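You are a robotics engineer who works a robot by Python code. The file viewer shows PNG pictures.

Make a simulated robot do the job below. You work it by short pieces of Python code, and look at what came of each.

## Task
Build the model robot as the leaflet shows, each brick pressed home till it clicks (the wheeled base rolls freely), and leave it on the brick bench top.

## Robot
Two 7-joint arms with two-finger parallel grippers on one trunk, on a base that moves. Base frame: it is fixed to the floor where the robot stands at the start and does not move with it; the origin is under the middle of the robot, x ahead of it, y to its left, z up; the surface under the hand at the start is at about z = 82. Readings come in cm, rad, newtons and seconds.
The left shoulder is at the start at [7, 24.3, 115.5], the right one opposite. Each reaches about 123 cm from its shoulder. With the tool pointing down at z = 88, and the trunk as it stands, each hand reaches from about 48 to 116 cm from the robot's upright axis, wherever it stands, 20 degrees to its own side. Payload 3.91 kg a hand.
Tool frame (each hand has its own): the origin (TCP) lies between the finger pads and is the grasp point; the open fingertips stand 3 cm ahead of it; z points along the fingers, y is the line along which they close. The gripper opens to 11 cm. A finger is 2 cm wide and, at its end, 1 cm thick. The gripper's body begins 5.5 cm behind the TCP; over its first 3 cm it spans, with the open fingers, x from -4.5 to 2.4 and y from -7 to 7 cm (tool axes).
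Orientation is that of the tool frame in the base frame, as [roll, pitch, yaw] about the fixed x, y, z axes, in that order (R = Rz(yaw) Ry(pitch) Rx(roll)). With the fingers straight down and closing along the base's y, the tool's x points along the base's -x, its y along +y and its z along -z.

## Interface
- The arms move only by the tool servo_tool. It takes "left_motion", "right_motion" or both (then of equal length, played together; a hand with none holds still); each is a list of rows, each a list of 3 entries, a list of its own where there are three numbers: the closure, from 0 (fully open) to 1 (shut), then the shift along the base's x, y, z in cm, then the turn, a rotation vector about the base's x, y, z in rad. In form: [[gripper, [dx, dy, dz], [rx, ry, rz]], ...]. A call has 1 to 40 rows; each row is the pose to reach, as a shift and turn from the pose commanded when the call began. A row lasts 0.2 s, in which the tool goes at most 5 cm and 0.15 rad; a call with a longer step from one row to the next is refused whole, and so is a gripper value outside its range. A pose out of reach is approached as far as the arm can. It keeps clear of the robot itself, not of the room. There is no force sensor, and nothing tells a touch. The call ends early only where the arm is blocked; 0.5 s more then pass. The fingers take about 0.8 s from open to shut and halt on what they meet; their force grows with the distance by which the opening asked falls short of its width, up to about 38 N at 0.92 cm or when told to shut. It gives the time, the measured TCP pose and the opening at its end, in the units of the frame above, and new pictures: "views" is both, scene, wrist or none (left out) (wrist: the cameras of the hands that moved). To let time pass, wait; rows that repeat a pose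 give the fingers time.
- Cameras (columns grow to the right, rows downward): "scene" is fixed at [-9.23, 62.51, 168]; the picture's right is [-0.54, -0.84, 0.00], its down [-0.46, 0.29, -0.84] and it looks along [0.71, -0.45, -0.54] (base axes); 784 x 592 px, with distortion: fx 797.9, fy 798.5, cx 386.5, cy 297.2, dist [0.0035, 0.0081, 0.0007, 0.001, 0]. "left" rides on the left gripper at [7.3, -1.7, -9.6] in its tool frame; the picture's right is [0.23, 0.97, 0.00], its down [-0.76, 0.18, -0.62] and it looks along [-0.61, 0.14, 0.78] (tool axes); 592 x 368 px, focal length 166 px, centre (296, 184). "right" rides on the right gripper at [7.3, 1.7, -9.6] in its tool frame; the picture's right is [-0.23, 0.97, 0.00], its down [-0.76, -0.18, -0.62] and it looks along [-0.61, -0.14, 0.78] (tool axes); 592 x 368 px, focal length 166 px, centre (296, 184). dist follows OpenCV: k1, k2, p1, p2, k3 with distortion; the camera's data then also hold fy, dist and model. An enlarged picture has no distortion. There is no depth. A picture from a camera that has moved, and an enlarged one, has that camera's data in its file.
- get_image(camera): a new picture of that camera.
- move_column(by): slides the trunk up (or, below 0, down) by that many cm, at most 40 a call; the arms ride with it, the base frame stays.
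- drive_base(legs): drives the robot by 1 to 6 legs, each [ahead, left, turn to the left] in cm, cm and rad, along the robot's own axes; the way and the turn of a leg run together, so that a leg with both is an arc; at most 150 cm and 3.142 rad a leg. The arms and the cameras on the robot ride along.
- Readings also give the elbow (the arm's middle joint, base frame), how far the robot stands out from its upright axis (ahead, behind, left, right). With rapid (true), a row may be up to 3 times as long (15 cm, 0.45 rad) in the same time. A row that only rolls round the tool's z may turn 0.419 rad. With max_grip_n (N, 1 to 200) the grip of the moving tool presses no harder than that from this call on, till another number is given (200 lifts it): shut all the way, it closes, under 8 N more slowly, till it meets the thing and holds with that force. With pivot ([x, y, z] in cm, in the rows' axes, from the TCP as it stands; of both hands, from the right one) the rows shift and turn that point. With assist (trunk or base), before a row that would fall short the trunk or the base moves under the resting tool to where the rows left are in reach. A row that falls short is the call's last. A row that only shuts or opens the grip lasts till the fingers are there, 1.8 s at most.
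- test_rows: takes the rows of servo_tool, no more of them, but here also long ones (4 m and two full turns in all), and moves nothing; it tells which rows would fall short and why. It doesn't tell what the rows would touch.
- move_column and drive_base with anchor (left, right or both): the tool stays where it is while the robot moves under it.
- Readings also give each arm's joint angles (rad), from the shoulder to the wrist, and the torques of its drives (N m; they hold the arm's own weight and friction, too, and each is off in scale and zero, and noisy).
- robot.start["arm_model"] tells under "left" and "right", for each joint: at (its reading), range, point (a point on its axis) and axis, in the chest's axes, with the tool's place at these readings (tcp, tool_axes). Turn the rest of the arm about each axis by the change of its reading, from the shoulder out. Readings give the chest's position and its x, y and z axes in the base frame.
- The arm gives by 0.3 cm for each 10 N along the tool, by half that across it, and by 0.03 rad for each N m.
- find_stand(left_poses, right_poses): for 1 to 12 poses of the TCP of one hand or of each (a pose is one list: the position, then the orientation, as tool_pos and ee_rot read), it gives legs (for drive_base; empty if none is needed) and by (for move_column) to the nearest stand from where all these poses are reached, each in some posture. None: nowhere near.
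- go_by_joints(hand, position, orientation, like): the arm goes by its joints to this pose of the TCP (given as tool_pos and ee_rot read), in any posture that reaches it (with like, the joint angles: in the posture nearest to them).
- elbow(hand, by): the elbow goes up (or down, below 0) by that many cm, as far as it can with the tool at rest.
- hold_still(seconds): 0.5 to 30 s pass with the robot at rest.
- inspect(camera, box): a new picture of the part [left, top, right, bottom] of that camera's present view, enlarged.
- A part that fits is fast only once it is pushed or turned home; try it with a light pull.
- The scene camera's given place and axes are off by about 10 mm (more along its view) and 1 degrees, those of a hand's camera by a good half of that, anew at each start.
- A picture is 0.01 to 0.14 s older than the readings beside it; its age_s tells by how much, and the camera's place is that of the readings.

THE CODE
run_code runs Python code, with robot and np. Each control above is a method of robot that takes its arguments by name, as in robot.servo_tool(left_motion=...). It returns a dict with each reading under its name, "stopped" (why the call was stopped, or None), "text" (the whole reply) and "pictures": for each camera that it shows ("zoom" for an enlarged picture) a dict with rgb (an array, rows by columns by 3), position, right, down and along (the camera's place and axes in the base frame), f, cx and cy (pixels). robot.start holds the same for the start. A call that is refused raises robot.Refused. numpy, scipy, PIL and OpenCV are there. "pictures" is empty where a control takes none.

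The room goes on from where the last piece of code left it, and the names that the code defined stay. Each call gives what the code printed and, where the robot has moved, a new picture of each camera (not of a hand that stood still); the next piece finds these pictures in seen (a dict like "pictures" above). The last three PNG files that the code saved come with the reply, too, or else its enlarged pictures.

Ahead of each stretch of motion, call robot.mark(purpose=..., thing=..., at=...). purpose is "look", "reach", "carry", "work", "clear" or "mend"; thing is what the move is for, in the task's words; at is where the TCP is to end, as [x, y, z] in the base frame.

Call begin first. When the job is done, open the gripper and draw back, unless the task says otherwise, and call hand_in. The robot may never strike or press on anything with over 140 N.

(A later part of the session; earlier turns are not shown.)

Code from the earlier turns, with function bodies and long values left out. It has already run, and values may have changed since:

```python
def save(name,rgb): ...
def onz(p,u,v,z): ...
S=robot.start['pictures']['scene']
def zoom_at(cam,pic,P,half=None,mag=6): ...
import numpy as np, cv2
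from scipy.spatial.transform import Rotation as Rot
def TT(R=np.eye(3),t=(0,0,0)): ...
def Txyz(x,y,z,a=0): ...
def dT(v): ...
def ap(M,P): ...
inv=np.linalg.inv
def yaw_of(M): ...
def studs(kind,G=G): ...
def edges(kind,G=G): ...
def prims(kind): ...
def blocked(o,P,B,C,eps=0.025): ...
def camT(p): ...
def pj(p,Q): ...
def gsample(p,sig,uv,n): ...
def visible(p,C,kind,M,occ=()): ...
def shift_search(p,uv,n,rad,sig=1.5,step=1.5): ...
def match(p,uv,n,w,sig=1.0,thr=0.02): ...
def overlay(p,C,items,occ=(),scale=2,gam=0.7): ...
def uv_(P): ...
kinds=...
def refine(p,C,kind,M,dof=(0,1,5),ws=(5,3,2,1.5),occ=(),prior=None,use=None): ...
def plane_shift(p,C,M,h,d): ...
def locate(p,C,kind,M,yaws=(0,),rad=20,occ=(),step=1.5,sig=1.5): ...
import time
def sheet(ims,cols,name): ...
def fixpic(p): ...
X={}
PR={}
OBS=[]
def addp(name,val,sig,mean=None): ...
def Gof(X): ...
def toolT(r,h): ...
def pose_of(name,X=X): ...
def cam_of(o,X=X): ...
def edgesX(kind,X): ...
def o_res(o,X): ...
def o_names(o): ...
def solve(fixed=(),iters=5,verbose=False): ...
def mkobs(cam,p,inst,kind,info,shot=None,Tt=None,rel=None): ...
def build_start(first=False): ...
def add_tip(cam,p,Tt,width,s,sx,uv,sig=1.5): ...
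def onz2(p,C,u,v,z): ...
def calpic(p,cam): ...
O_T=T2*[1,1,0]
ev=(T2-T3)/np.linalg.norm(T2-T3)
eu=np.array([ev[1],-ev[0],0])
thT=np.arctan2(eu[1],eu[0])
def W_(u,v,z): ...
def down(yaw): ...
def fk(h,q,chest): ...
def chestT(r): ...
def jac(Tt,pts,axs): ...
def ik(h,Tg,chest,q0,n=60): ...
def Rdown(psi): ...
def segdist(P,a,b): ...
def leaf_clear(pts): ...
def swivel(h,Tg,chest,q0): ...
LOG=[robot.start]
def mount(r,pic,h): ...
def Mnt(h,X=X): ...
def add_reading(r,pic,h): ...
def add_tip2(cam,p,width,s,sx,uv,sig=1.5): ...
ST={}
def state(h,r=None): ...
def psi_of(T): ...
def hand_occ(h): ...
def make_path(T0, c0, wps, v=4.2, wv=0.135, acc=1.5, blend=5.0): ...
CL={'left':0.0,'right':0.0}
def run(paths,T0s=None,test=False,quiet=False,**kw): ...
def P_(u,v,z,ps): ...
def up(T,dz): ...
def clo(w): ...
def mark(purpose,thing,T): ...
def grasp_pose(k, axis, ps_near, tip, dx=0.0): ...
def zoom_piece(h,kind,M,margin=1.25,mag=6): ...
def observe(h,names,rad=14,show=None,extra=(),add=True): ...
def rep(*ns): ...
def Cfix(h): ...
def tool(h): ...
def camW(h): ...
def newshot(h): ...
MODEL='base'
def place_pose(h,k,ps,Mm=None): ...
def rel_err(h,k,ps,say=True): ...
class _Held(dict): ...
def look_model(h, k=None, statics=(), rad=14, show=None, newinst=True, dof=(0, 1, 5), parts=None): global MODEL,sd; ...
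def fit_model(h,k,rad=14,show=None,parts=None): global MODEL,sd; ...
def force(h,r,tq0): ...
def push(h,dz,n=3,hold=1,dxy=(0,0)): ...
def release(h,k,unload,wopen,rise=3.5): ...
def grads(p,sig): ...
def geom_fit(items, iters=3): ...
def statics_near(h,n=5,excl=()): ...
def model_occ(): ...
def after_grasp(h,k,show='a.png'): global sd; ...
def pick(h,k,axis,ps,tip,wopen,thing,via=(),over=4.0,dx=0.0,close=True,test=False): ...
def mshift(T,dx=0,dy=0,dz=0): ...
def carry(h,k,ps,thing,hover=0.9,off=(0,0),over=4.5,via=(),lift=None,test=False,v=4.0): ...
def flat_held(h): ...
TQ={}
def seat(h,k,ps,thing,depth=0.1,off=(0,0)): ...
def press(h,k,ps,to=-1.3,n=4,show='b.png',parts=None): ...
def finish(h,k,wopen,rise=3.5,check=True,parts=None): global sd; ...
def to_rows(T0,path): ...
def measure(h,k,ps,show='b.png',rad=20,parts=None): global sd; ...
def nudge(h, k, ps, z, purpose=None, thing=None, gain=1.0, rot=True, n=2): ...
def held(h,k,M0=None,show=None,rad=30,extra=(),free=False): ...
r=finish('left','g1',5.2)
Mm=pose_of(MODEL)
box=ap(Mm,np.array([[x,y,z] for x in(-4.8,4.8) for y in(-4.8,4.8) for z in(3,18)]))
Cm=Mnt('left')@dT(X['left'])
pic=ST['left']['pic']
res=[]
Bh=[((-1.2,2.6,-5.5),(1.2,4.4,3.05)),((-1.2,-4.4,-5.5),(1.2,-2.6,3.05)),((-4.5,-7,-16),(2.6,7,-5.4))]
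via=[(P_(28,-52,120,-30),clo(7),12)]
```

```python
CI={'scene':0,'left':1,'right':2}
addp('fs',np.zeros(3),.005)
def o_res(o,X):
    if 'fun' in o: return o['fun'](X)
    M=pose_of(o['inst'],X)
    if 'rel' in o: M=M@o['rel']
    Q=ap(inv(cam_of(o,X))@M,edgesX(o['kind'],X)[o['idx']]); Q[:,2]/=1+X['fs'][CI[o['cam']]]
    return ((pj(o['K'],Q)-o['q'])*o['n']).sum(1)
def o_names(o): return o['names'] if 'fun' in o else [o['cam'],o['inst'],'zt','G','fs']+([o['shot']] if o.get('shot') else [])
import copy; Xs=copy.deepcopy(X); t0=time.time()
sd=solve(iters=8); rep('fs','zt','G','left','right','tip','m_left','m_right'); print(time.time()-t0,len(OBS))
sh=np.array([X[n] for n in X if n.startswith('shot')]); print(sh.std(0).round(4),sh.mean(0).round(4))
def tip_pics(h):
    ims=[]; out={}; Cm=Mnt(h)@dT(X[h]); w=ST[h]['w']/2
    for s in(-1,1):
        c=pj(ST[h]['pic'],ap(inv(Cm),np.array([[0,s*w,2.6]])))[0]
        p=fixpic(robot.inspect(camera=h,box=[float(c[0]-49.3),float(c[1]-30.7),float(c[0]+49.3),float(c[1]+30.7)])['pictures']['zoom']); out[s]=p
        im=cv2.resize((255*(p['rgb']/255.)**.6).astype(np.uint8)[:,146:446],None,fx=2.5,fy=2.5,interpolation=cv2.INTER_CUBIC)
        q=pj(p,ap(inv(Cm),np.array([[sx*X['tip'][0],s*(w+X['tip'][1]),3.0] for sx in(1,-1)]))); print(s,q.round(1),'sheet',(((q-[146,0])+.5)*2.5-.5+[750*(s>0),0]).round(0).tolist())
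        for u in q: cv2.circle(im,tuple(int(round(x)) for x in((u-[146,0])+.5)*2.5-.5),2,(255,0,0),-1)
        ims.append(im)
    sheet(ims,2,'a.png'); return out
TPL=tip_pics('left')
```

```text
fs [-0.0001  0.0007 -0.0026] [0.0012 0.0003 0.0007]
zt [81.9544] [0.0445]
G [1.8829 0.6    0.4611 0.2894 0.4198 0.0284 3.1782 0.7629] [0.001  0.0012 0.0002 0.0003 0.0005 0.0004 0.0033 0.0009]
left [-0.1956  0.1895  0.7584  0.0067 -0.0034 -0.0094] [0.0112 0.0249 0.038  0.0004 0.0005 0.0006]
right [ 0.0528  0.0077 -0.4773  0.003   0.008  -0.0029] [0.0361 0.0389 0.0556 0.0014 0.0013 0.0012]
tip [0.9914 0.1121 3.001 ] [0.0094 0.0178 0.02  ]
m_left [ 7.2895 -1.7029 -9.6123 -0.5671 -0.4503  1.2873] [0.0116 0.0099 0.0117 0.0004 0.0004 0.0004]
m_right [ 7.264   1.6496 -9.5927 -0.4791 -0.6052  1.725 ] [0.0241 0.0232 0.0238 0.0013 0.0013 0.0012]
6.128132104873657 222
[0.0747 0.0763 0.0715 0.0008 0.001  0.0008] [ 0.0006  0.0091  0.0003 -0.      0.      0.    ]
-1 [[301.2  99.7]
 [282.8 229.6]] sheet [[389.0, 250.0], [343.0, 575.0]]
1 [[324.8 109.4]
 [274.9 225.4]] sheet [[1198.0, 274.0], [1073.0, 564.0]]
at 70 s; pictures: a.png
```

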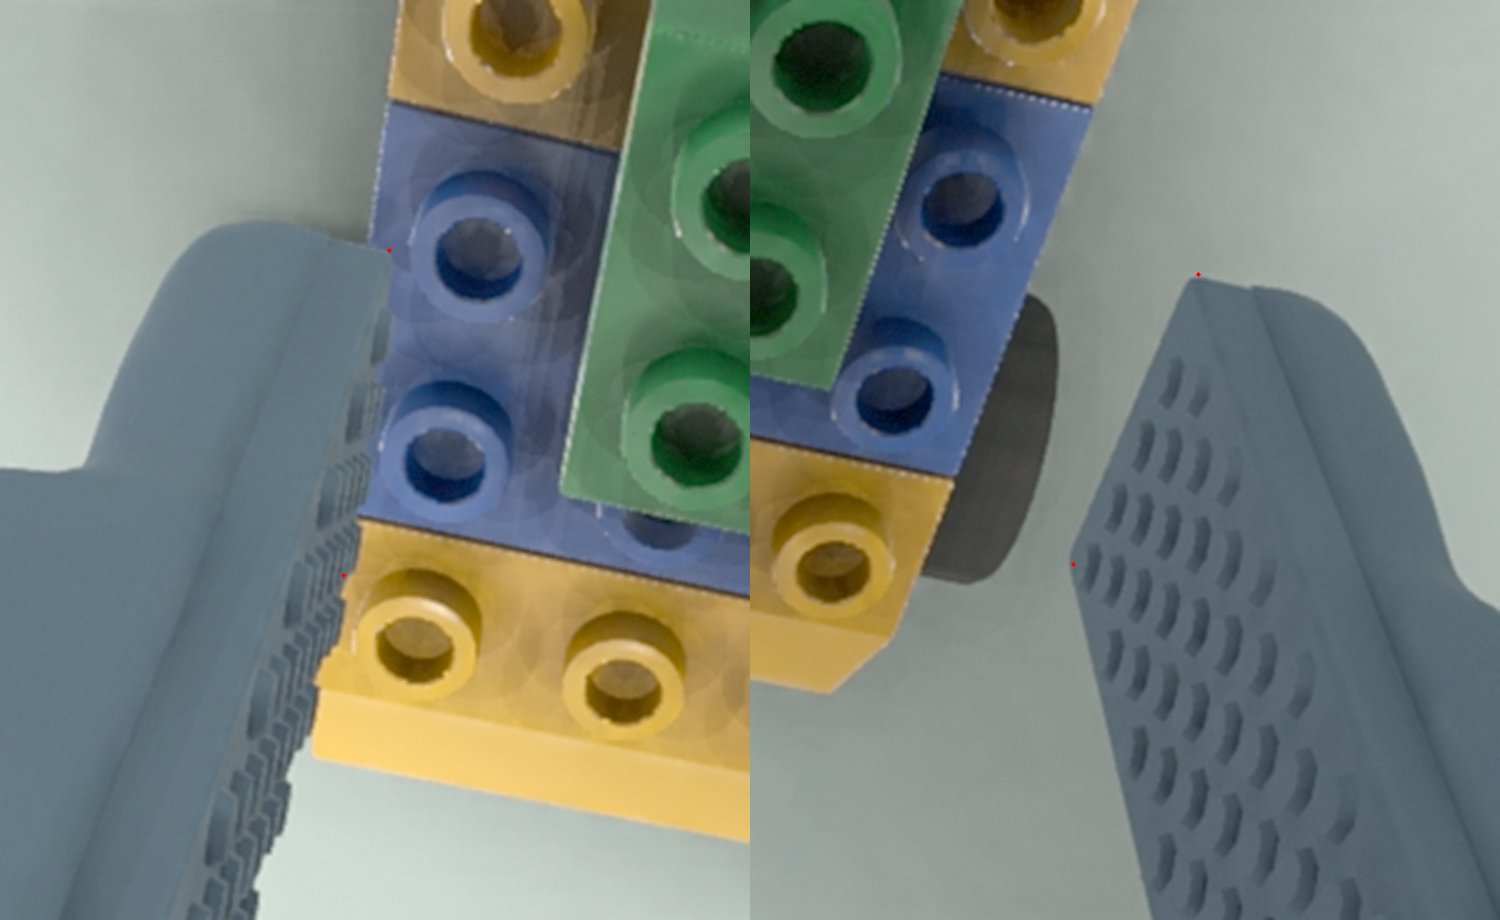

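```python
X['fs'][:]=0; PR['fs']=(np.zeros(3),np.full(3,1e-5))
SHOT_SIG=[.075,.075,.075,.001,.001,.001]
for n in X:
    if n.startswith('shot'): PR[n]=(np.zeros(6),np.array(SHOT_SIG))
add_tip2('left',TPL[1],5.25,1,1,np.array([324.4,110.2]),1.0); add_tip2('left',TPL[1],5.25,1,-1,np.array([273.8,223.5]),1.5); add_tip2('left',TPL[-1],5.25,-1,1,np.array([301.4,100.4]),1.0)
sd=solve(iters=5)
Tg=grasp_pose('g2',0,-81,0.7); c=clo(5.4)
state('right',ST['left']['r'])
pr=make_path(tool('right'),0,[(P_(28,-52,120,-30),clo(7),12),(up(Tg,9),c,4),(up(Tg,2.5),c)],v=4.2,acc=1.1)
pl=make_path(tool('left'),CL['left'],[(up(tool('left'),4),CL['left'],3),(P_(39,14,113,0),CL['left'])],v=3.5,acc=1.0)
t=run({'left':pl,'right':pr},test=True)
if 'every row' in t['text']:
    mark('reach','second green 2x2 brick (step 3)',Tg)
    r=run({'left':pl,'right':pr})
    observe('right',['g2','gp','y1','c2','k14'],rad=30); sd=solve(iters=6); rep('zt','right',ST['right']['shot'])
    TPR=tip_pics('right')
```

```text
22 rows: right hand would fall short: row 16, 17, 18 (row 16: joint 4 at its end (1 is at the shoulder); short by 4.0 cm and 0.105 rad; another posture of the arm reaches the last pose; with assist the robot looks for a place from which the rows are in reach)
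at 70 s; pictures: scene
```

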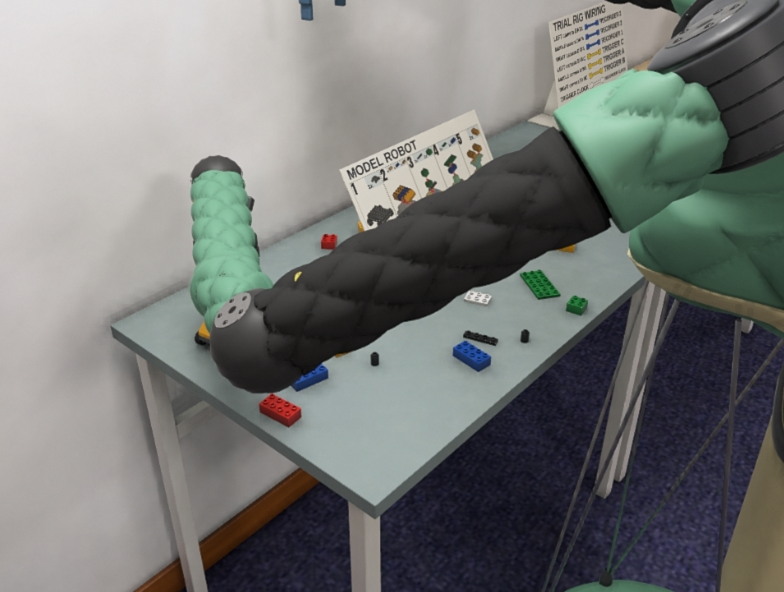

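```python
pr=make_path(tool('right'),0,[(P_(28,-53,117,-30),clo(7),12),(P_(13,-60,94,-75),c,6),(up(Tg,2.5),c)],v=4.2,acc=1.1)
t=run({'left':pl,'right':pr},test=True)
if 'every row' in t['text']:
    mark('reach','second green 2x2 brick (step 3)',Tg)
    r=run({'left':pl,'right':pr})
    observe('right',['g2','gp','y1','c2','k14'],rad=30); sd=solve(iters=6); rep('zt','right',ST['right']['shot'])
    TPR=tip_pics('right')
```

```text
22 rows: every row is in reach
left 22 rows t 75.2 stop None at [39.  14.1] 113.055 err [0.01  0.111 0.055] [-0.006  -0.0017 -0.0002] w 5.25 elbow [-9.4 30.6] 132.01 q [ 1.16  0.9  -1.23  1.62  1.32 -1.59  0.41]
right 22 rows t 75.2 stop None at [  3.8 -62.5] 88.329 err [-0.247  0.046  0.191] [-0.0011  0.0028 -0.0032] w 5.47 elbow [   4.9 -108.7] 126.91 q [ 0.57  1.23 -1.62  2.42 -2.59  1.24 -0.08]
   g2 d [0.041 0.064 0.043] -0.06 inl 0.96 
   gp d [ 0.992  0.748 -1.615] 1.53 inl 0.06 REJECTED
zt [81.9286] [0.0403]
right [ 0.0271  0.0209 -0.4539  0.0034  0.0085 -0.0031] [0.0285 0.0322 0.0446 0.0008 0.0008 0.0008]
shot81 [-0.0334 -0.0465  0.0345  0.0001  0.0001 -0.0001] [0.0366 0.0379 0.0345 0.0009 0.0009 0.0009]
-1 [[270.3 115.6]
 [313.1 220.9]] sheet [[311.0, 290.0], [419.0, 553.0]]
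1 [[290.6 107.4]
 [305.4 224.3]] sheet [[1112.0, 269.0], [1149.0, 562.0]]
at 75 s; pictures: scene, right, left, a.png
```

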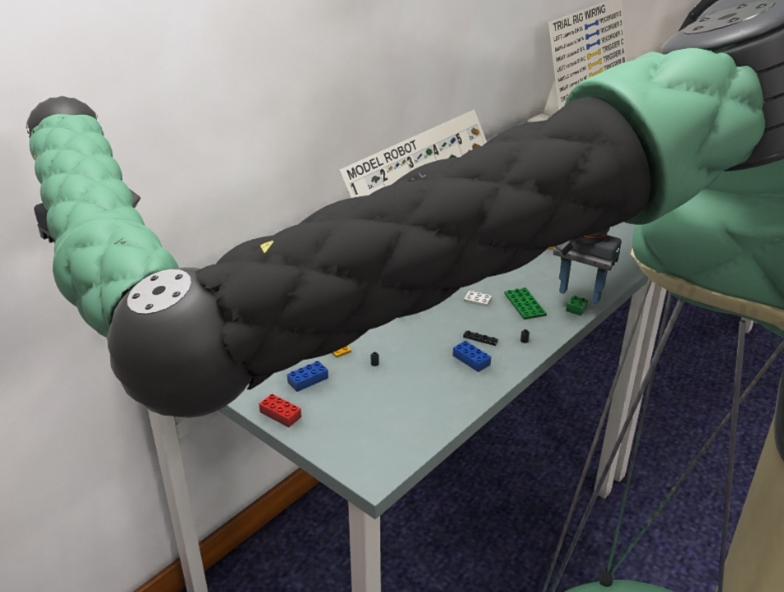

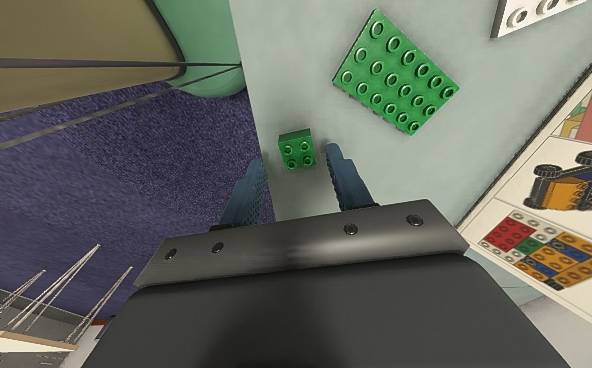

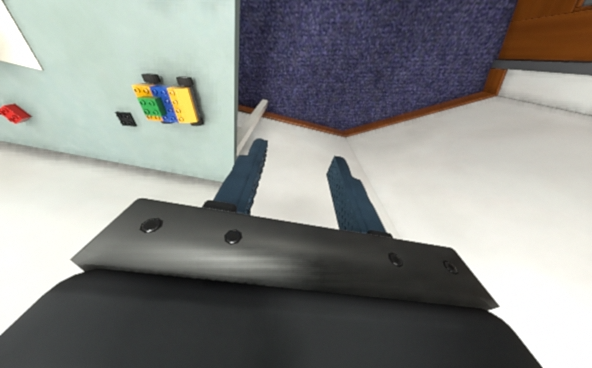

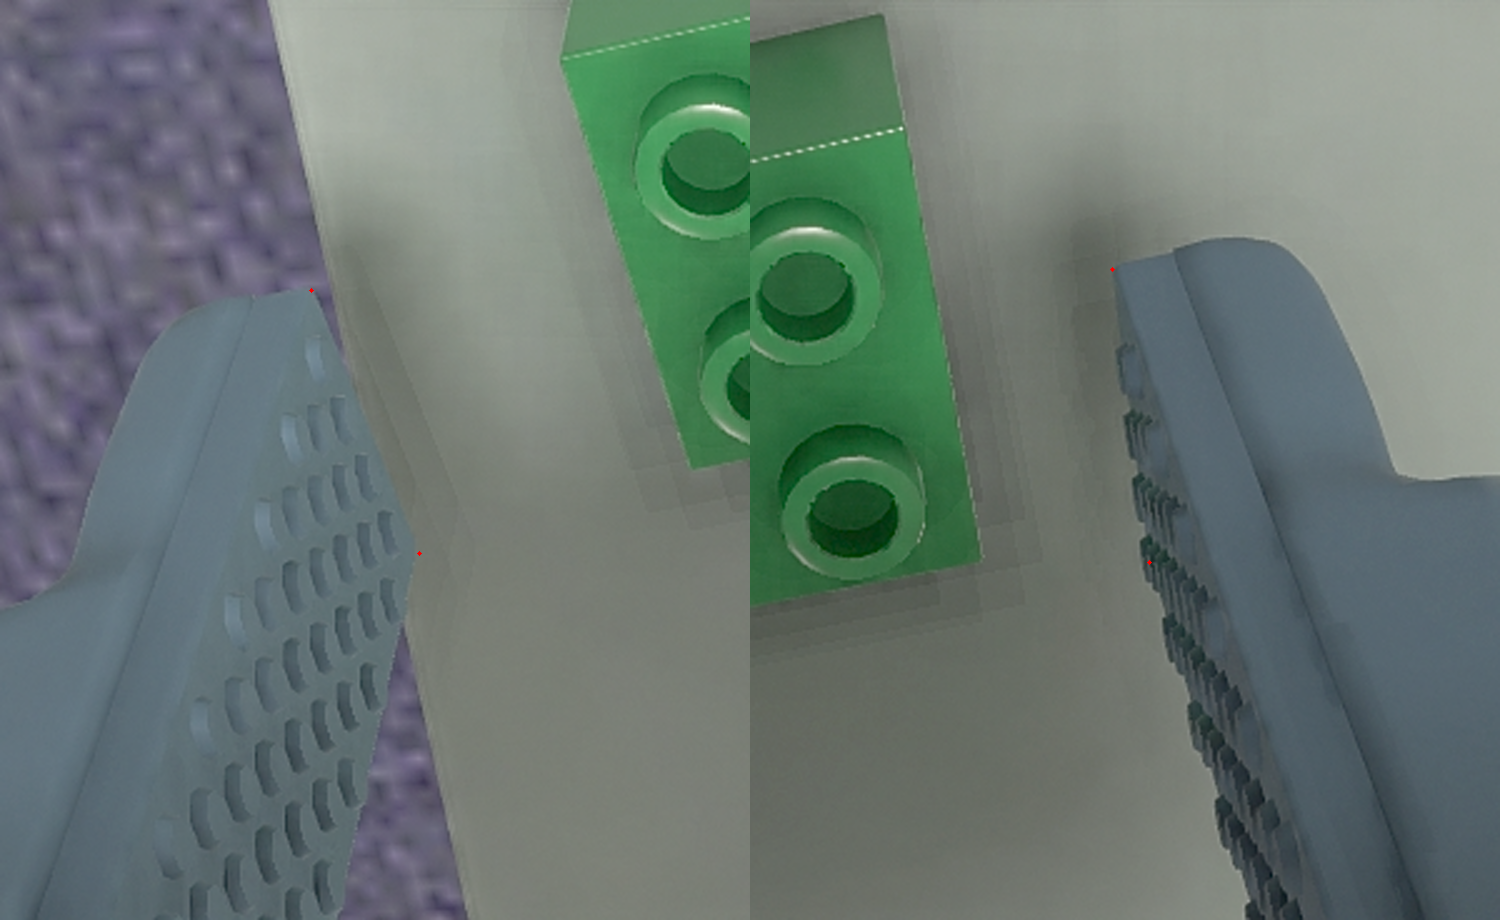

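```python
Sc=calpic(S,'scene')
def scene_check(names,rad=12,show=None):
    ims=[]
    for k in names:
        M0=pose_of(k); p=fixpic(zoom_at('scene',Sc,M0[:3,3]+[0,0,1])); C=camT(p)@dT(X['scene'])
        M=locate(p,C,kinds[k],M0,rad=rad); M,info=refine(p,C,kinds[k],M,dof=(0,1,5) if kinds[k]!='rnd' else (0,1),ws=(3,2,1.5))
        print('  scene',k,'d',(M[:3,3]-M0[:3,3]).round(2)[:2],np.degrees(yaw_of(inv(M0)@M)).round(1),'inl',None if info is None else round(info['inl'],2))
        ims.append(overlay(p,C,[(kinds[k],M)],scale=1)[150:450,220:560])
    if show: sheet(ims,4,show)
def rebirth(k,M):
    # the piece has moved: keep the old sightings under another name
    old=k+'_old%d'%len(X); X[old]=X[k].copy(); PR[old]=PR[k]
    for o in OBS:
        if o.get('inst')==k: o['inst']=old
    addp(k,[M[0,3],M[1,3],yaw_of(M)],[30,30,1 if kinds[k]!='rnd' else 1e-3])
Mo=pose_of('gp'); zt=X['zt'][0]; c=onz(Sc,524,302,zt+.8)
p=fixpic(zoom_at('scene',Sc,c)); C=camT(p)@dT(X['scene'])
M=locate(p,C,'p36',Txyz(c[0],c[1],zt),np.arange(0,np.pi,.04),rad=21,step=3,sig=2); M,info=refine(p,C,'p36',M)
print('gp was',uv_(Mo[:3,3]),np.degrees(yaw_of(Mo)-thT).round(1),'now',uv_(M[:3,3]),np.degrees(yaw_of(M)-thT).round(1),info['inl'])
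rebirth('gp',M); M,info=refine(p,C,'p36',M,dof=(0,1,2,5),ws=(2,1.5)); OBS.append(mkobs('scene',p,'gp','p36',info))
scene_check(['gp','w1','k14','b3','c2','c1','b1','red','g2'],show='a.png')
observe('right',['gp'],rad=20); observe('left',['kp','red22'],rad=14); fit_model('left',None,14)
print([ (uv_(T[:3,3]).tolist(),round(T[2,3],1)) for T,c_ in pr[10:]])
```

```text
gp was [ 14.1 -65.3] 145.7 now [ 12.6 -57.5] 147.3 0.9680082559339526
  scene gp d [ 0.01 -0.01] 0.0 inl 0.98
  scene w1 d [-0.01  0.01] -0.0 inl 0.83
  scene k14 d [-0.   -0.01] 0.1 inl 0.94
  scene b3 d [ 0.01 -0.  ] 0.0 inl 0.99
  scene c2 d [ 0.01 -0.01] 0.0 inl 0.83
  scene c1 d [ 0. -0.] 0.0 inl 0.83
  scene b1 d [-0.01 -0.  ] -0.0 inl 0.97
  scene red d [ 0.01 -0.01] 0.1 inl 0.97
  scene g2 d [-0.02  0.  ] 0.0 inl 0.9
   gp d [-0.012 -0.005 -0.   ] -0.04 inl 0.92 
   kp d [ 0.198 -0.074 -0.157] 0.06 inl 0.93 
   red22 d [0.079 0.034 0.046] -0.02 inl 0.94 
   part base d [ 0.17  -0.007  0.225] 0.09 inl 0.98 N 90 
   part y2 d [ 0.073 -0.048  0.041] -0.01 inl 0.9 N 244 
   part b2 d [ 0.117 -0.027  0.115] 0.01 inl 0.81 N 357 
   part slope d [ 0.12  -0.022  0.114] 0.04 inl 0.87 N 288 
   part g1 d [ 0.055 -0.058  0.026] 0.11 inl 0.92 N 286 
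   model moved [0.011 0.015] 0.04 now [ 46.4 -11.6]
[([27.2, -53.9], np.float64(114.4)), ([24.6, -54.7], np.float64(111.4)), ([22.3, -55.7], np.float64(108.2)), ([20.1, -56.7], np.float64(105.0)), ([18.0, -57.7], np.float64(101.7)), ([15.9, -58.7], np.float64(98.4)), ([13.4, -59.7], np.float64(95.3)), ([10.6, -60.7], np.float64(92.6)), ([7.8, -61.5], np.float64(90.6)), ([5.7, -62.1], np.float64(89.2)), ([4.5, -62.5], np.float64(88.4)), ([4.1, -62.6], np.float64(88.1))]
at 75 s; pictures: a.png
```

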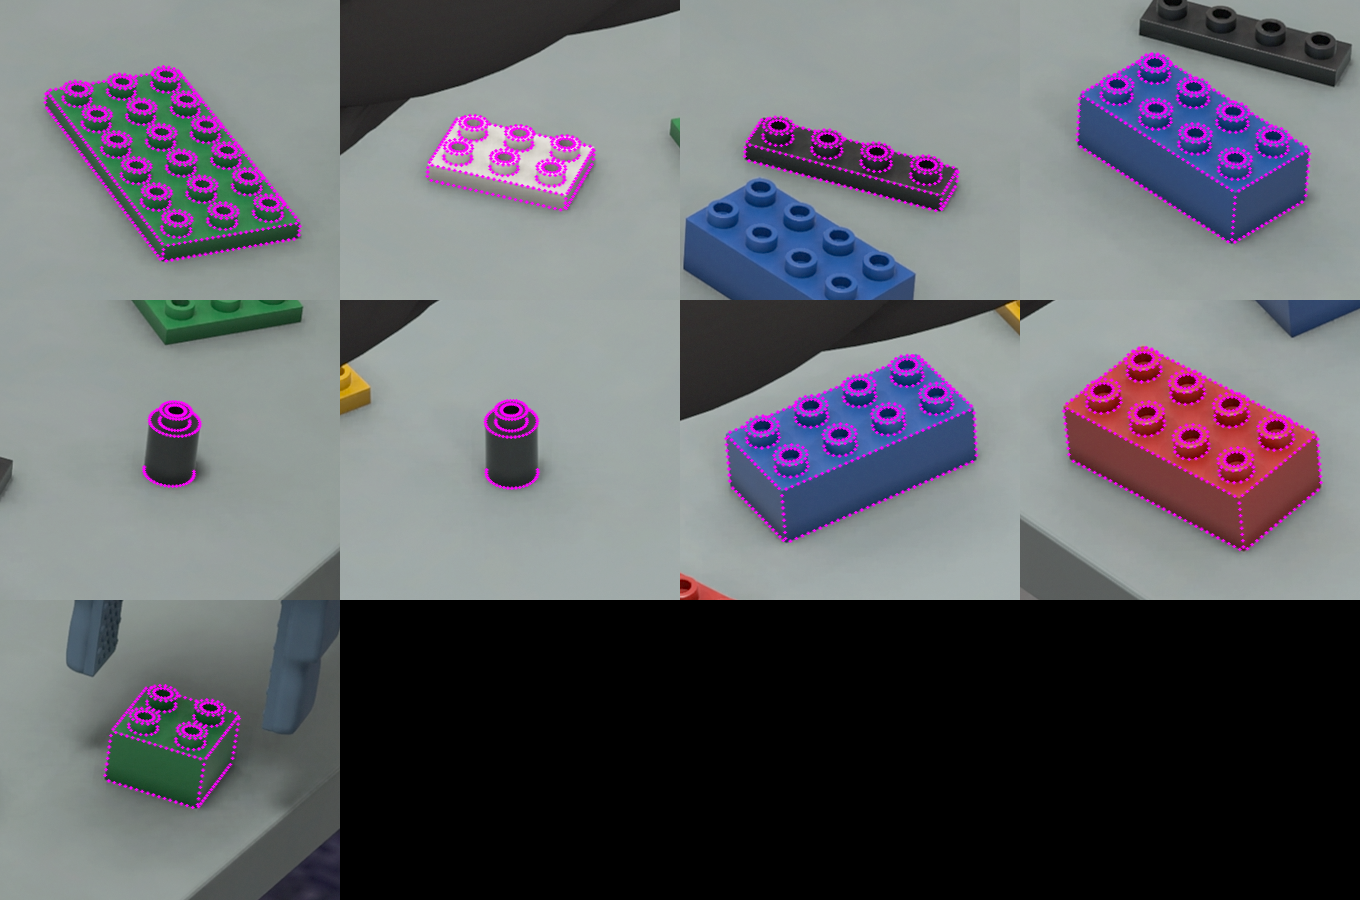

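```python
add_tip2('right',TPR[1],5.47,1,1,np.array([290.8,107.2]),1.0); add_tip2('right',TPR[-1],5.47,-1,1,np.array([271.3,115.0]),1.0); add_tip2('right',TPR[-1],5.47,-1,-1,np.array([312.6,219.6]),1.5)
sd=solve(iters=5); rep('zt','right','tip')
def descend(h,k,axis,ps,tip,dx=0.0,close=True):
    Tg=grasp_pose(k,axis,ps,tip,dx); T=tool(h); c=CL[h]; hgt=T[2,3]-Tg[2,3]
    pl=make_path(T,c,[(up(Tg,hgt*.55),c,1),(Tg,c)],v=2.0,acc=0.9)
    if close: pl+=[(Tg,1.0)]
    return run({h:pl})
r=descend('right','g2',0,-81,0.7)
M=after_grasp('right','g2')
via=[(P_(14,-55,92,-81),1,6),(P_(22,-30,96,-80),1,10)]
carry('right','g2',-80,'',hover=0.8,over=3.2,via=via,lift=3.5,test=True)
```

```text
zt [81.9305] [0.0389]
right [ 0.0222  0.0277 -0.4604  0.0035  0.0085 -0.003 ] [0.0267 0.031  0.0441 0.0008 0.0008 0.0007]
tip [0.9823 0.1014 3.0009] [0.0064 0.0099 0.02  ]
right 5 rows t 77.1 stop None at [  4.2 -62.5] 85.571 err [ 0.099  0.147 -0.06 ] [ 0.0002  0.0031 -0.0009] w 3.02 elbow [   4.9 -108.3] 125.5 q [ 0.55  1.2  -1.63  2.37 -2.61  1.21 -0.08]
   gp d [0.078 0.129 0.049] 0.13 inl 0.93 
  held g2 in tool [-0.02   0.008  3.6  ] yaw 89.8 free dz 0.011 tilt [0.0014 0.0003] inl 0.94 med 0.21 | world z 0.0 tilt [0. 0.]
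23 rows: every row is in reach
at 77 s; pictures: scene, right, a.png
```

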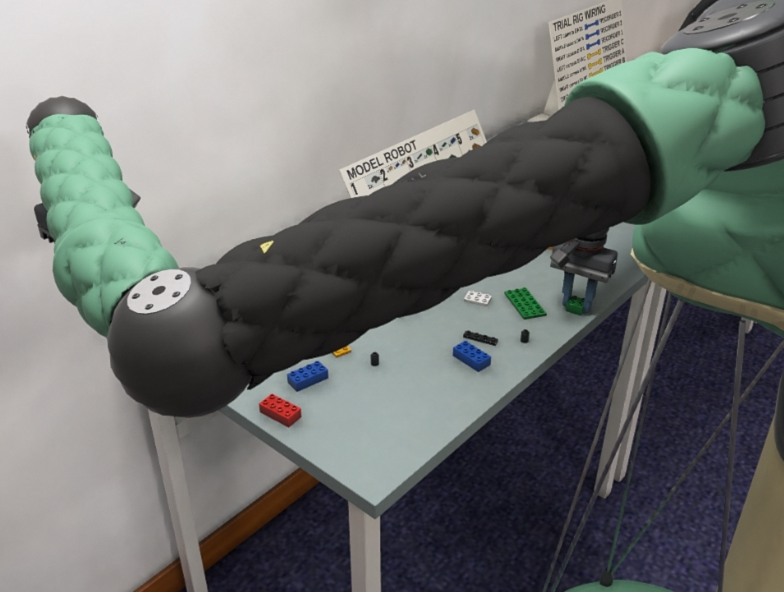

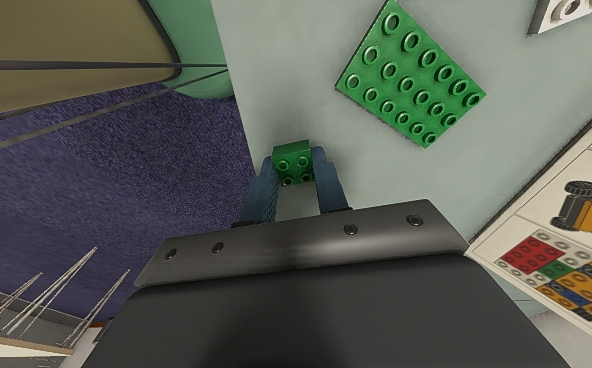

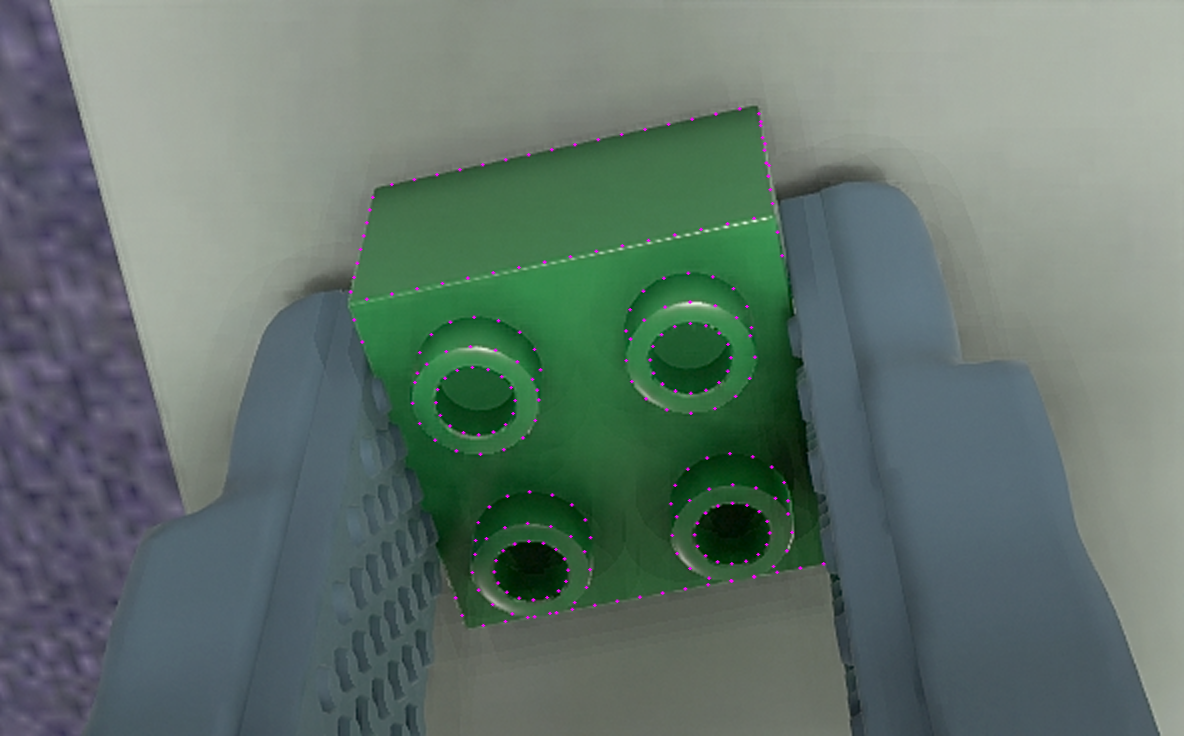

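```python
def chest_for(h):
    r=ST[h]['r']; ch=chestT(r); T=fk(h,ST[h]['q'],ch)[0]; return TT(t=tool(h)[:3,3]-T[:3,3])@ch
def simpath(h,path,q0=None,ch=None,Wt=np.ones(7),k0=0.0,qref=None):
    q=np.array(ST[h]['q'] if q0 is None else q0,float); ch=chest_for(h) if ch is None else ch; out=[]
    for T,c in path:
        for i in range(6):
            Tt,pts,axs=fk(h,q,ch); e=np.r_[(T[:3,3]-Tt[:3,3])/50,Rot.from_matrix(T[:3,:3]@Tt[:3,:3].T).as_rotvec()]
            J=jac(Tt,pts,axs); Jw=J*Wt; Jp=(Jw.T@inv(Jw@J.T+1e-6*np.eye(6))); dq=Jp@e*(1/(3-i) if i<3 else 1)
            if k0: dq=dq+k0/6*(np.eye(7)-Jp@J)@(qref-q)
            q=q+dq
        out.append((q.copy(),fk(h,q,ch)[1]))
    return out
ch=chest_for('right')
q_start=[x for x in LOG if abs(x['clock']-69.7)<.2][-1]['right_joint angles']
o=simpath('right',pr,q_start,ch); print('min-norm',o[-1][0].round(2),uv_(o[-1][1][3]),o[-1][1][3][2].round(1)); print('actual [0.57 1.23 -1.62 2.42 -2.59 1.24 -0.08] elbow 4.9 -108.7 126.9')
q_start=[x for x in LOG if abs(x['clock']-69.7)<.2][-1]['left_joint angles']
o=simpath('left',pl,q_start,chest_for('left')); print('min-norm',o[-1][0].round(2),uv_(o[-1][1][3]),o[-1][1][3][2].round(1)); print('actual [1.16 0.9 -1.23 1.62 1.32 -1.59 0.41] elbow -9.4 30.6 132.0')
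def carry_path(h,k,ps,hover=0.8,off=(0,0),over=3.2,via=(),lift=None,v=4.0):
    Tp=place_pose(h,k,ps); T0=tool(h); Th=mshift(Tp,*off,0)
    lift=Th[2,3]+over-T0[2,3] if lift is None else lift
    wps=[(up(T0,lift),1,max(2,min(lift-3,12)))]+[(v_ if isinstance(v_,tuple) else (v_,1,8)) for v_ in via]+[(up(Th,over),1,2.0),(up(Th,hover),1)]
    return make_path(T0,1,wps,v=v,acc=1.0),Tp
def leafdist(P):
    # distance of points to the leaflet board
    q=np.c_[(P-O_T)@eu,(P-O_T)@ev,P[:,2]]; a=np.array([28.2,82]); b_=np.array([43.4,108.1]); uz=q[:,[0,2]]
    t=np.clip((uz-a)@(b_-a)/((b_-a)@(b_-a)),0,1); d=np.linalg.norm(uz-(a+t[:,None]*(b_-a)),axis=1); dv=np.maximum(0,np.maximum(q[:,1]+38.1,-80.8-q[:,1]))
    return np.hypot(d,dv)
HANDPTS=np.array([[x,y,z] for x in(-4.5,2.4) for y in(-7,0,7) for z in(-5.5,-9,-11)]+[[x,y,3] for x in(-1,1) for y in(-5.5,0,5.5)]+[[10,y,z] for y in(-4,4) for z in(-8,-13)]+[[-6,0,-8]],float)
def clear_path(h,path,**kw):
    o=simpath(h,path,**kw); res=[]
    for (q,pts),(T,c) in zip(o,path):
        s=np.linspace(0,1.3,27)[:,None]; P=pts[5]+s*(pts[4]-pts[5]); Hp=ap(T,HANDPTS)
        res.append((leafdist(P).min()-4.6,leafdist(Hp).min(),69.5-((Hp-O_T)@eu).max(),pts[3][2]))
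    res=np.array(res); print('forearm gap',res[:,0].min().round(1),'row',res[:,0].argmin(),'end',res[-1,0].round(1),'| hand gap',res[:,1].min().round(1),'| wall gap',res[:,2].min().round(1),'| elbow z',res[[0,len(res)//2,-1],3].round(0),'q end',o[-1][0].round(2)); return res
pc,Tp=carry_path('right','g2',-80,via=via,lift=3.5); res=clear_path('right',pc); print(res[:,0].round(1))
```

```text
min-norm [ 0.37  1.22 -1.39  2.41 -2.57  1.28 -0.16] [   2.2 -109.5] 124.6
actual [0.57 1.23 -1.62 2.42 -2.59 1.24 -0.08] elbow 4.9 -108.7 126.9
min-norm [ 1.16  0.9  -1.23  1.61  1.32 -1.6   0.41] [-8.2 30.6] 131.3
actual [1.16 0.9 -1.23 1.62 1.32 -1.59 0.41] elbow -9.4 30.6 132.0
forearm gap 3.4 row 22 end 3.4 | hand gap 7.4 | wall gap 15.2 | elbow z [125. 116. 119.] q end [ 1.05  0.21 -1.38  1.24 -2.07  1.47 -0.47]
[27.8 28.4 28.5 26.8 24.8 23.  21.7 20.9 19.5 17.5 15.6 14.2 12.9 11.9 11.   9.   7.3  5.9  5.   4.7  4.3  3.7  3.4]
at 77 s; pictures: none, as the robot has not moved
```

```python
def go_carry(h,k,ps,thing,**kw):
    pc,Tp=carry_path(h,k,ps,**kw); res=clear_path(h,pc)
    assert res[:,0].min()>1.5 and res[:,1].min()>2 and res[:,2].min()>1.5
    t=run({h:pc},test=True); assert 'every row' in t['text']
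    mark('carry',thing,Tp); ST[h]['cmd_z']=None
    r=run({h:pc}); TQ[h]=np.array(r[h+'_joint torques']); return r
r=go_carry('right','g2',-80,'second green 2x2 brick onto the model',via=via,lift=3.5)
Tp,d,w=measure('right','g2',-80,rad=26)
```

```text
forearm gap 3.4 row 22 end 3.4 | hand gap 7.4 | wall gap 15.2 | elbow z [125. 116. 119.] q end [ 1.05  0.21 -1.38  1.24 -2.07  1.47 -0.47]
23 rows: every row is in reach
right 23 rows t 82.8 stop None at [ 46.6 -13.3] 93.595 err [ 0.013 -0.106  0.209] [-0.0022 -0.0094  0.0088] w 3.02 elbow [ 28.2 -60.4] 120.0 q [ 1.07  0.23 -1.4   1.28 -2.06  1.47 -0.44]
  held g2 in tool [-0.019  0.009  3.6  ] yaw 89.77 free dz 0.032 tilt [ 0.0048 -0.002 ] inl 0.87 med 0.29 | world z 8.069 tilt [-0.0094  0.0022]
   b1 d [ 0.068 -0.168  0.134] -0.0 inl 0.98 
   red d [ 0.117 -0.171  0.166] 0.13 inl 0.84 
   yp d [ 0.07  -0.168  0.145] -0.0 inl 0.94 
   c1 d [ 0.049 -0.214  0.123] -0.0 inl 0.86 
   part b2 d [ 0.028 -0.01   0.056] -0.0 inl 0.81 N 324 
   part slope d [ 0.031 -0.009  0.048] -0.15 inl 0.73 N 261 
   part g1 d [ 0.044 -0.017  0.061] 0.01 inl 0.97 N 75 
   model moved [ 0.026 -0.008] 0.03 now [ 46.4 -11.6]
  >> off target (model frame) xyz [ 0.006 -0.     0.876] rot [-0.0075  0.0043  0.0076]
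at 83 s; pictures: scene, right, b.png
```

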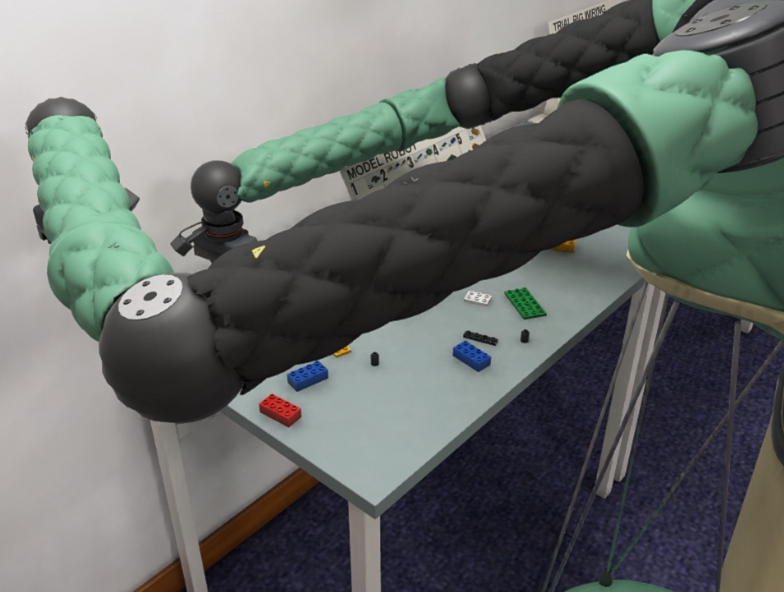

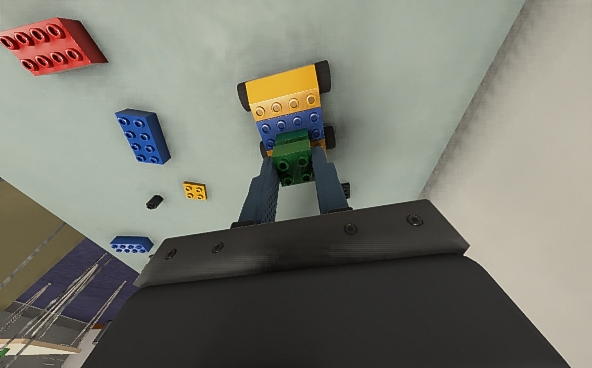

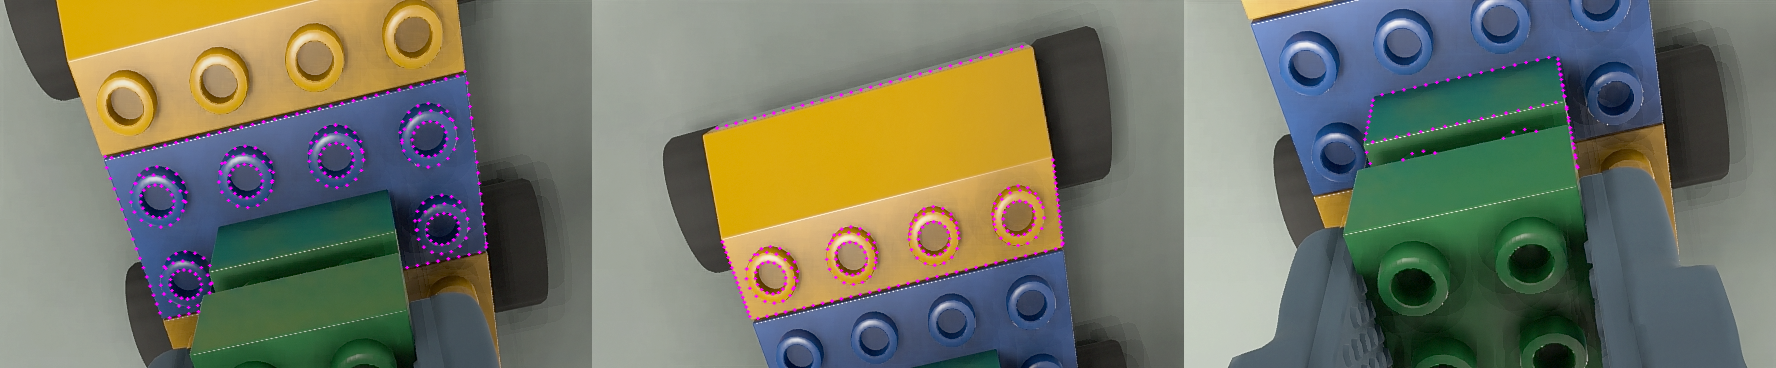

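```python
r=nudge('right','g2',-80,0.15,'work','press the second green 2x2 brick home',gain=0.7,rot=False,n=4)
Tp,d,w=measure('right','g2',-80); print(force('right',r,TQ['right']))
```

```text
right 4 rows t 83.8 stop None at [ 46.8 -13.1] 93.003 err [0.155 0.02  0.258] [-0.0021  0.001   0.0016] w 3.02 elbow [ 28.5 -60.1] 119.93 q [ 1.06  0.23 -1.4   1.27 -2.07  1.46 -0.45]
  held g2 in tool [-0.017  0.008  3.601] yaw 89.78 free dz 0.027 tilt [ 0.0027 -0.0019] inl 0.85 med 0.29 | world z 7.468 tilt [-0.0076  0.0026]
   b1 d [ 0.144 -0.038  0.136] -0.01 inl 0.98 
   red d [ 0.208 -0.033  0.187] 0.07 inl 0.85 
   yp d [ 0.15  -0.023  0.155] 0.01 inl 0.95 
   c1 d [ 0.116 -0.091  0.126] -0.0 inl 0.86 
   part b2 d [ 0.04  -0.013  0.043] 0.45 inl 0.81 N 322 
   part slope d [0.043 0.013 0.037] 0.3 inl 0.74 N 261 
   model moved [ 0.039 -0.007] 0.42 now [ 46.4 -11.5]
  >> off target (model frame) xyz [-0.01  -0.006  0.291] rot [-0.0069  0.0046  0.0014]
[-2.2 -1.2  4.7]
at 84 s; pictures: scene, right, b.png
```

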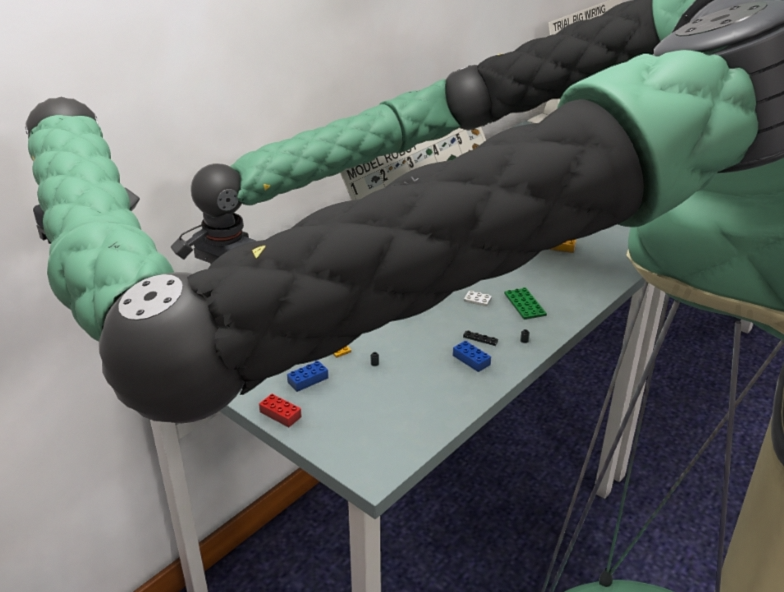

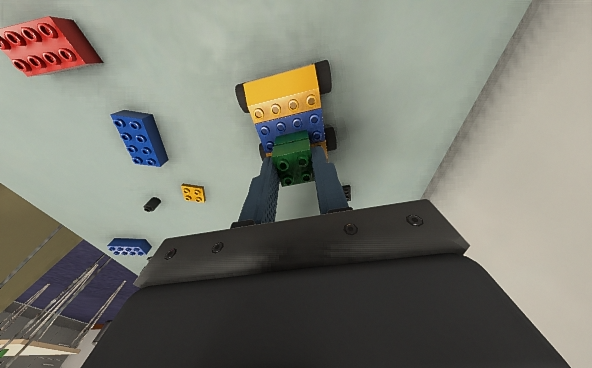

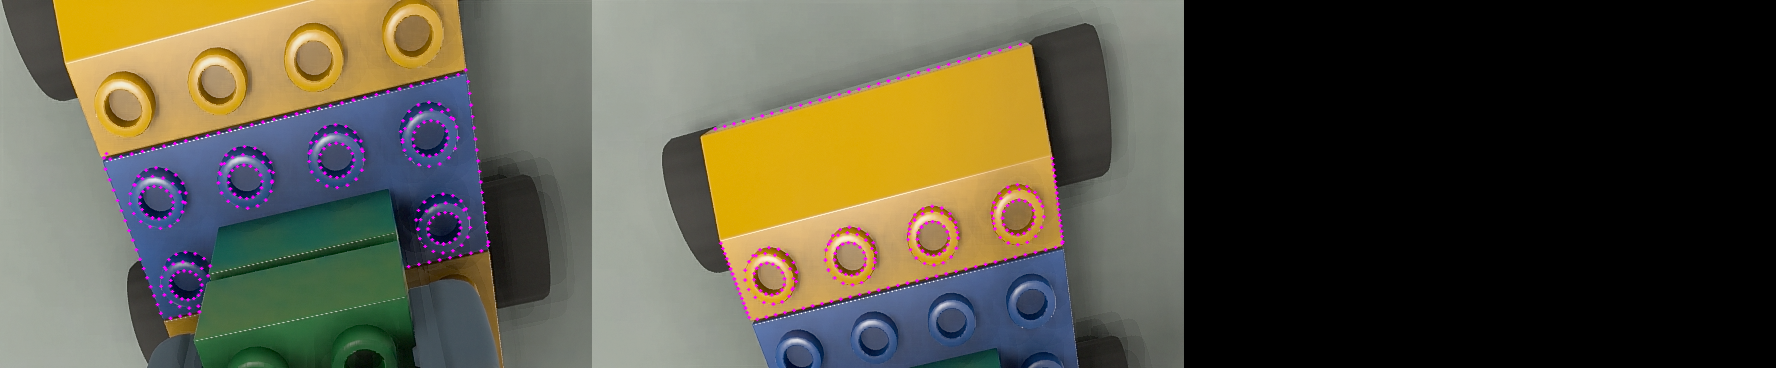

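```python
d=press('right','g2',-80,to=-0.65,n=3)
def side_view(name='a.png',z=8,mag=5):
    pic=robot.get_image(camera='left')['pictures']['left']; q=dict(pic); C=camT(pic)@dT(X['left']); q.update(position=C[:3,3],right=C[:3,0],down=C[:3,1],along=C[:3,2])
    p=zoom_at('left',q,pose_of(MODEL)[:3,3]+[0,0,z],mag=mag); save(name,cv2.resize((255*(p['rgb']/255.)**.7).astype(np.uint8),None,fx=2,fy=2,interpolation=cv2.INTER_CUBIC)); return p
side_view(z=6);
```

```text
right 3 rows t 84.8 stop None at [ 46.7 -13.1] 92.665 err [0.122 0.012 0.573] [-0.0002  0.0053 -0.0036] w 3.02 elbow [ 28.4 -59.9] 119.77 q [ 1.06  0.22 -1.4   1.26 -2.06  1.45 -0.45]
  held g2 in tool [-0.022  0.006  3.605] yaw 89.78 free dz 0.039 tilt [-0.0039 -0.008 ] inl 0.86 med 0.26 | world z 7.124 tilt [-0.0029  0.0012]
   b1 d [0.101 0.014 0.099] -0.02 inl 0.98 
   red d [0.153 0.021 0.141] 0.08 inl 0.84 
   yp d [0.107 0.029 0.121] -0.0 inl 0.97 
   c1 d [ 0.082 -0.02   0.092] 0.0 inl 0.87 
   part b2 d [-0.019 -0.013  0.048] 0.05 inl 0.81 N 320 
   part slope d [-0.016 -0.009  0.037] -0.07 inl 0.73 N 261 
   model moved [-0.016 -0.001] -0.0 now [ 46.4 -11.5]
  >> off target (model frame) xyz [-0.015 -0.01  -0.042] rot [-0.0021  0.0016 -0.0019]
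force [-1.7 -0.3 15.4]
at 85 s; pictures: scene, right, b.png, a.png
```

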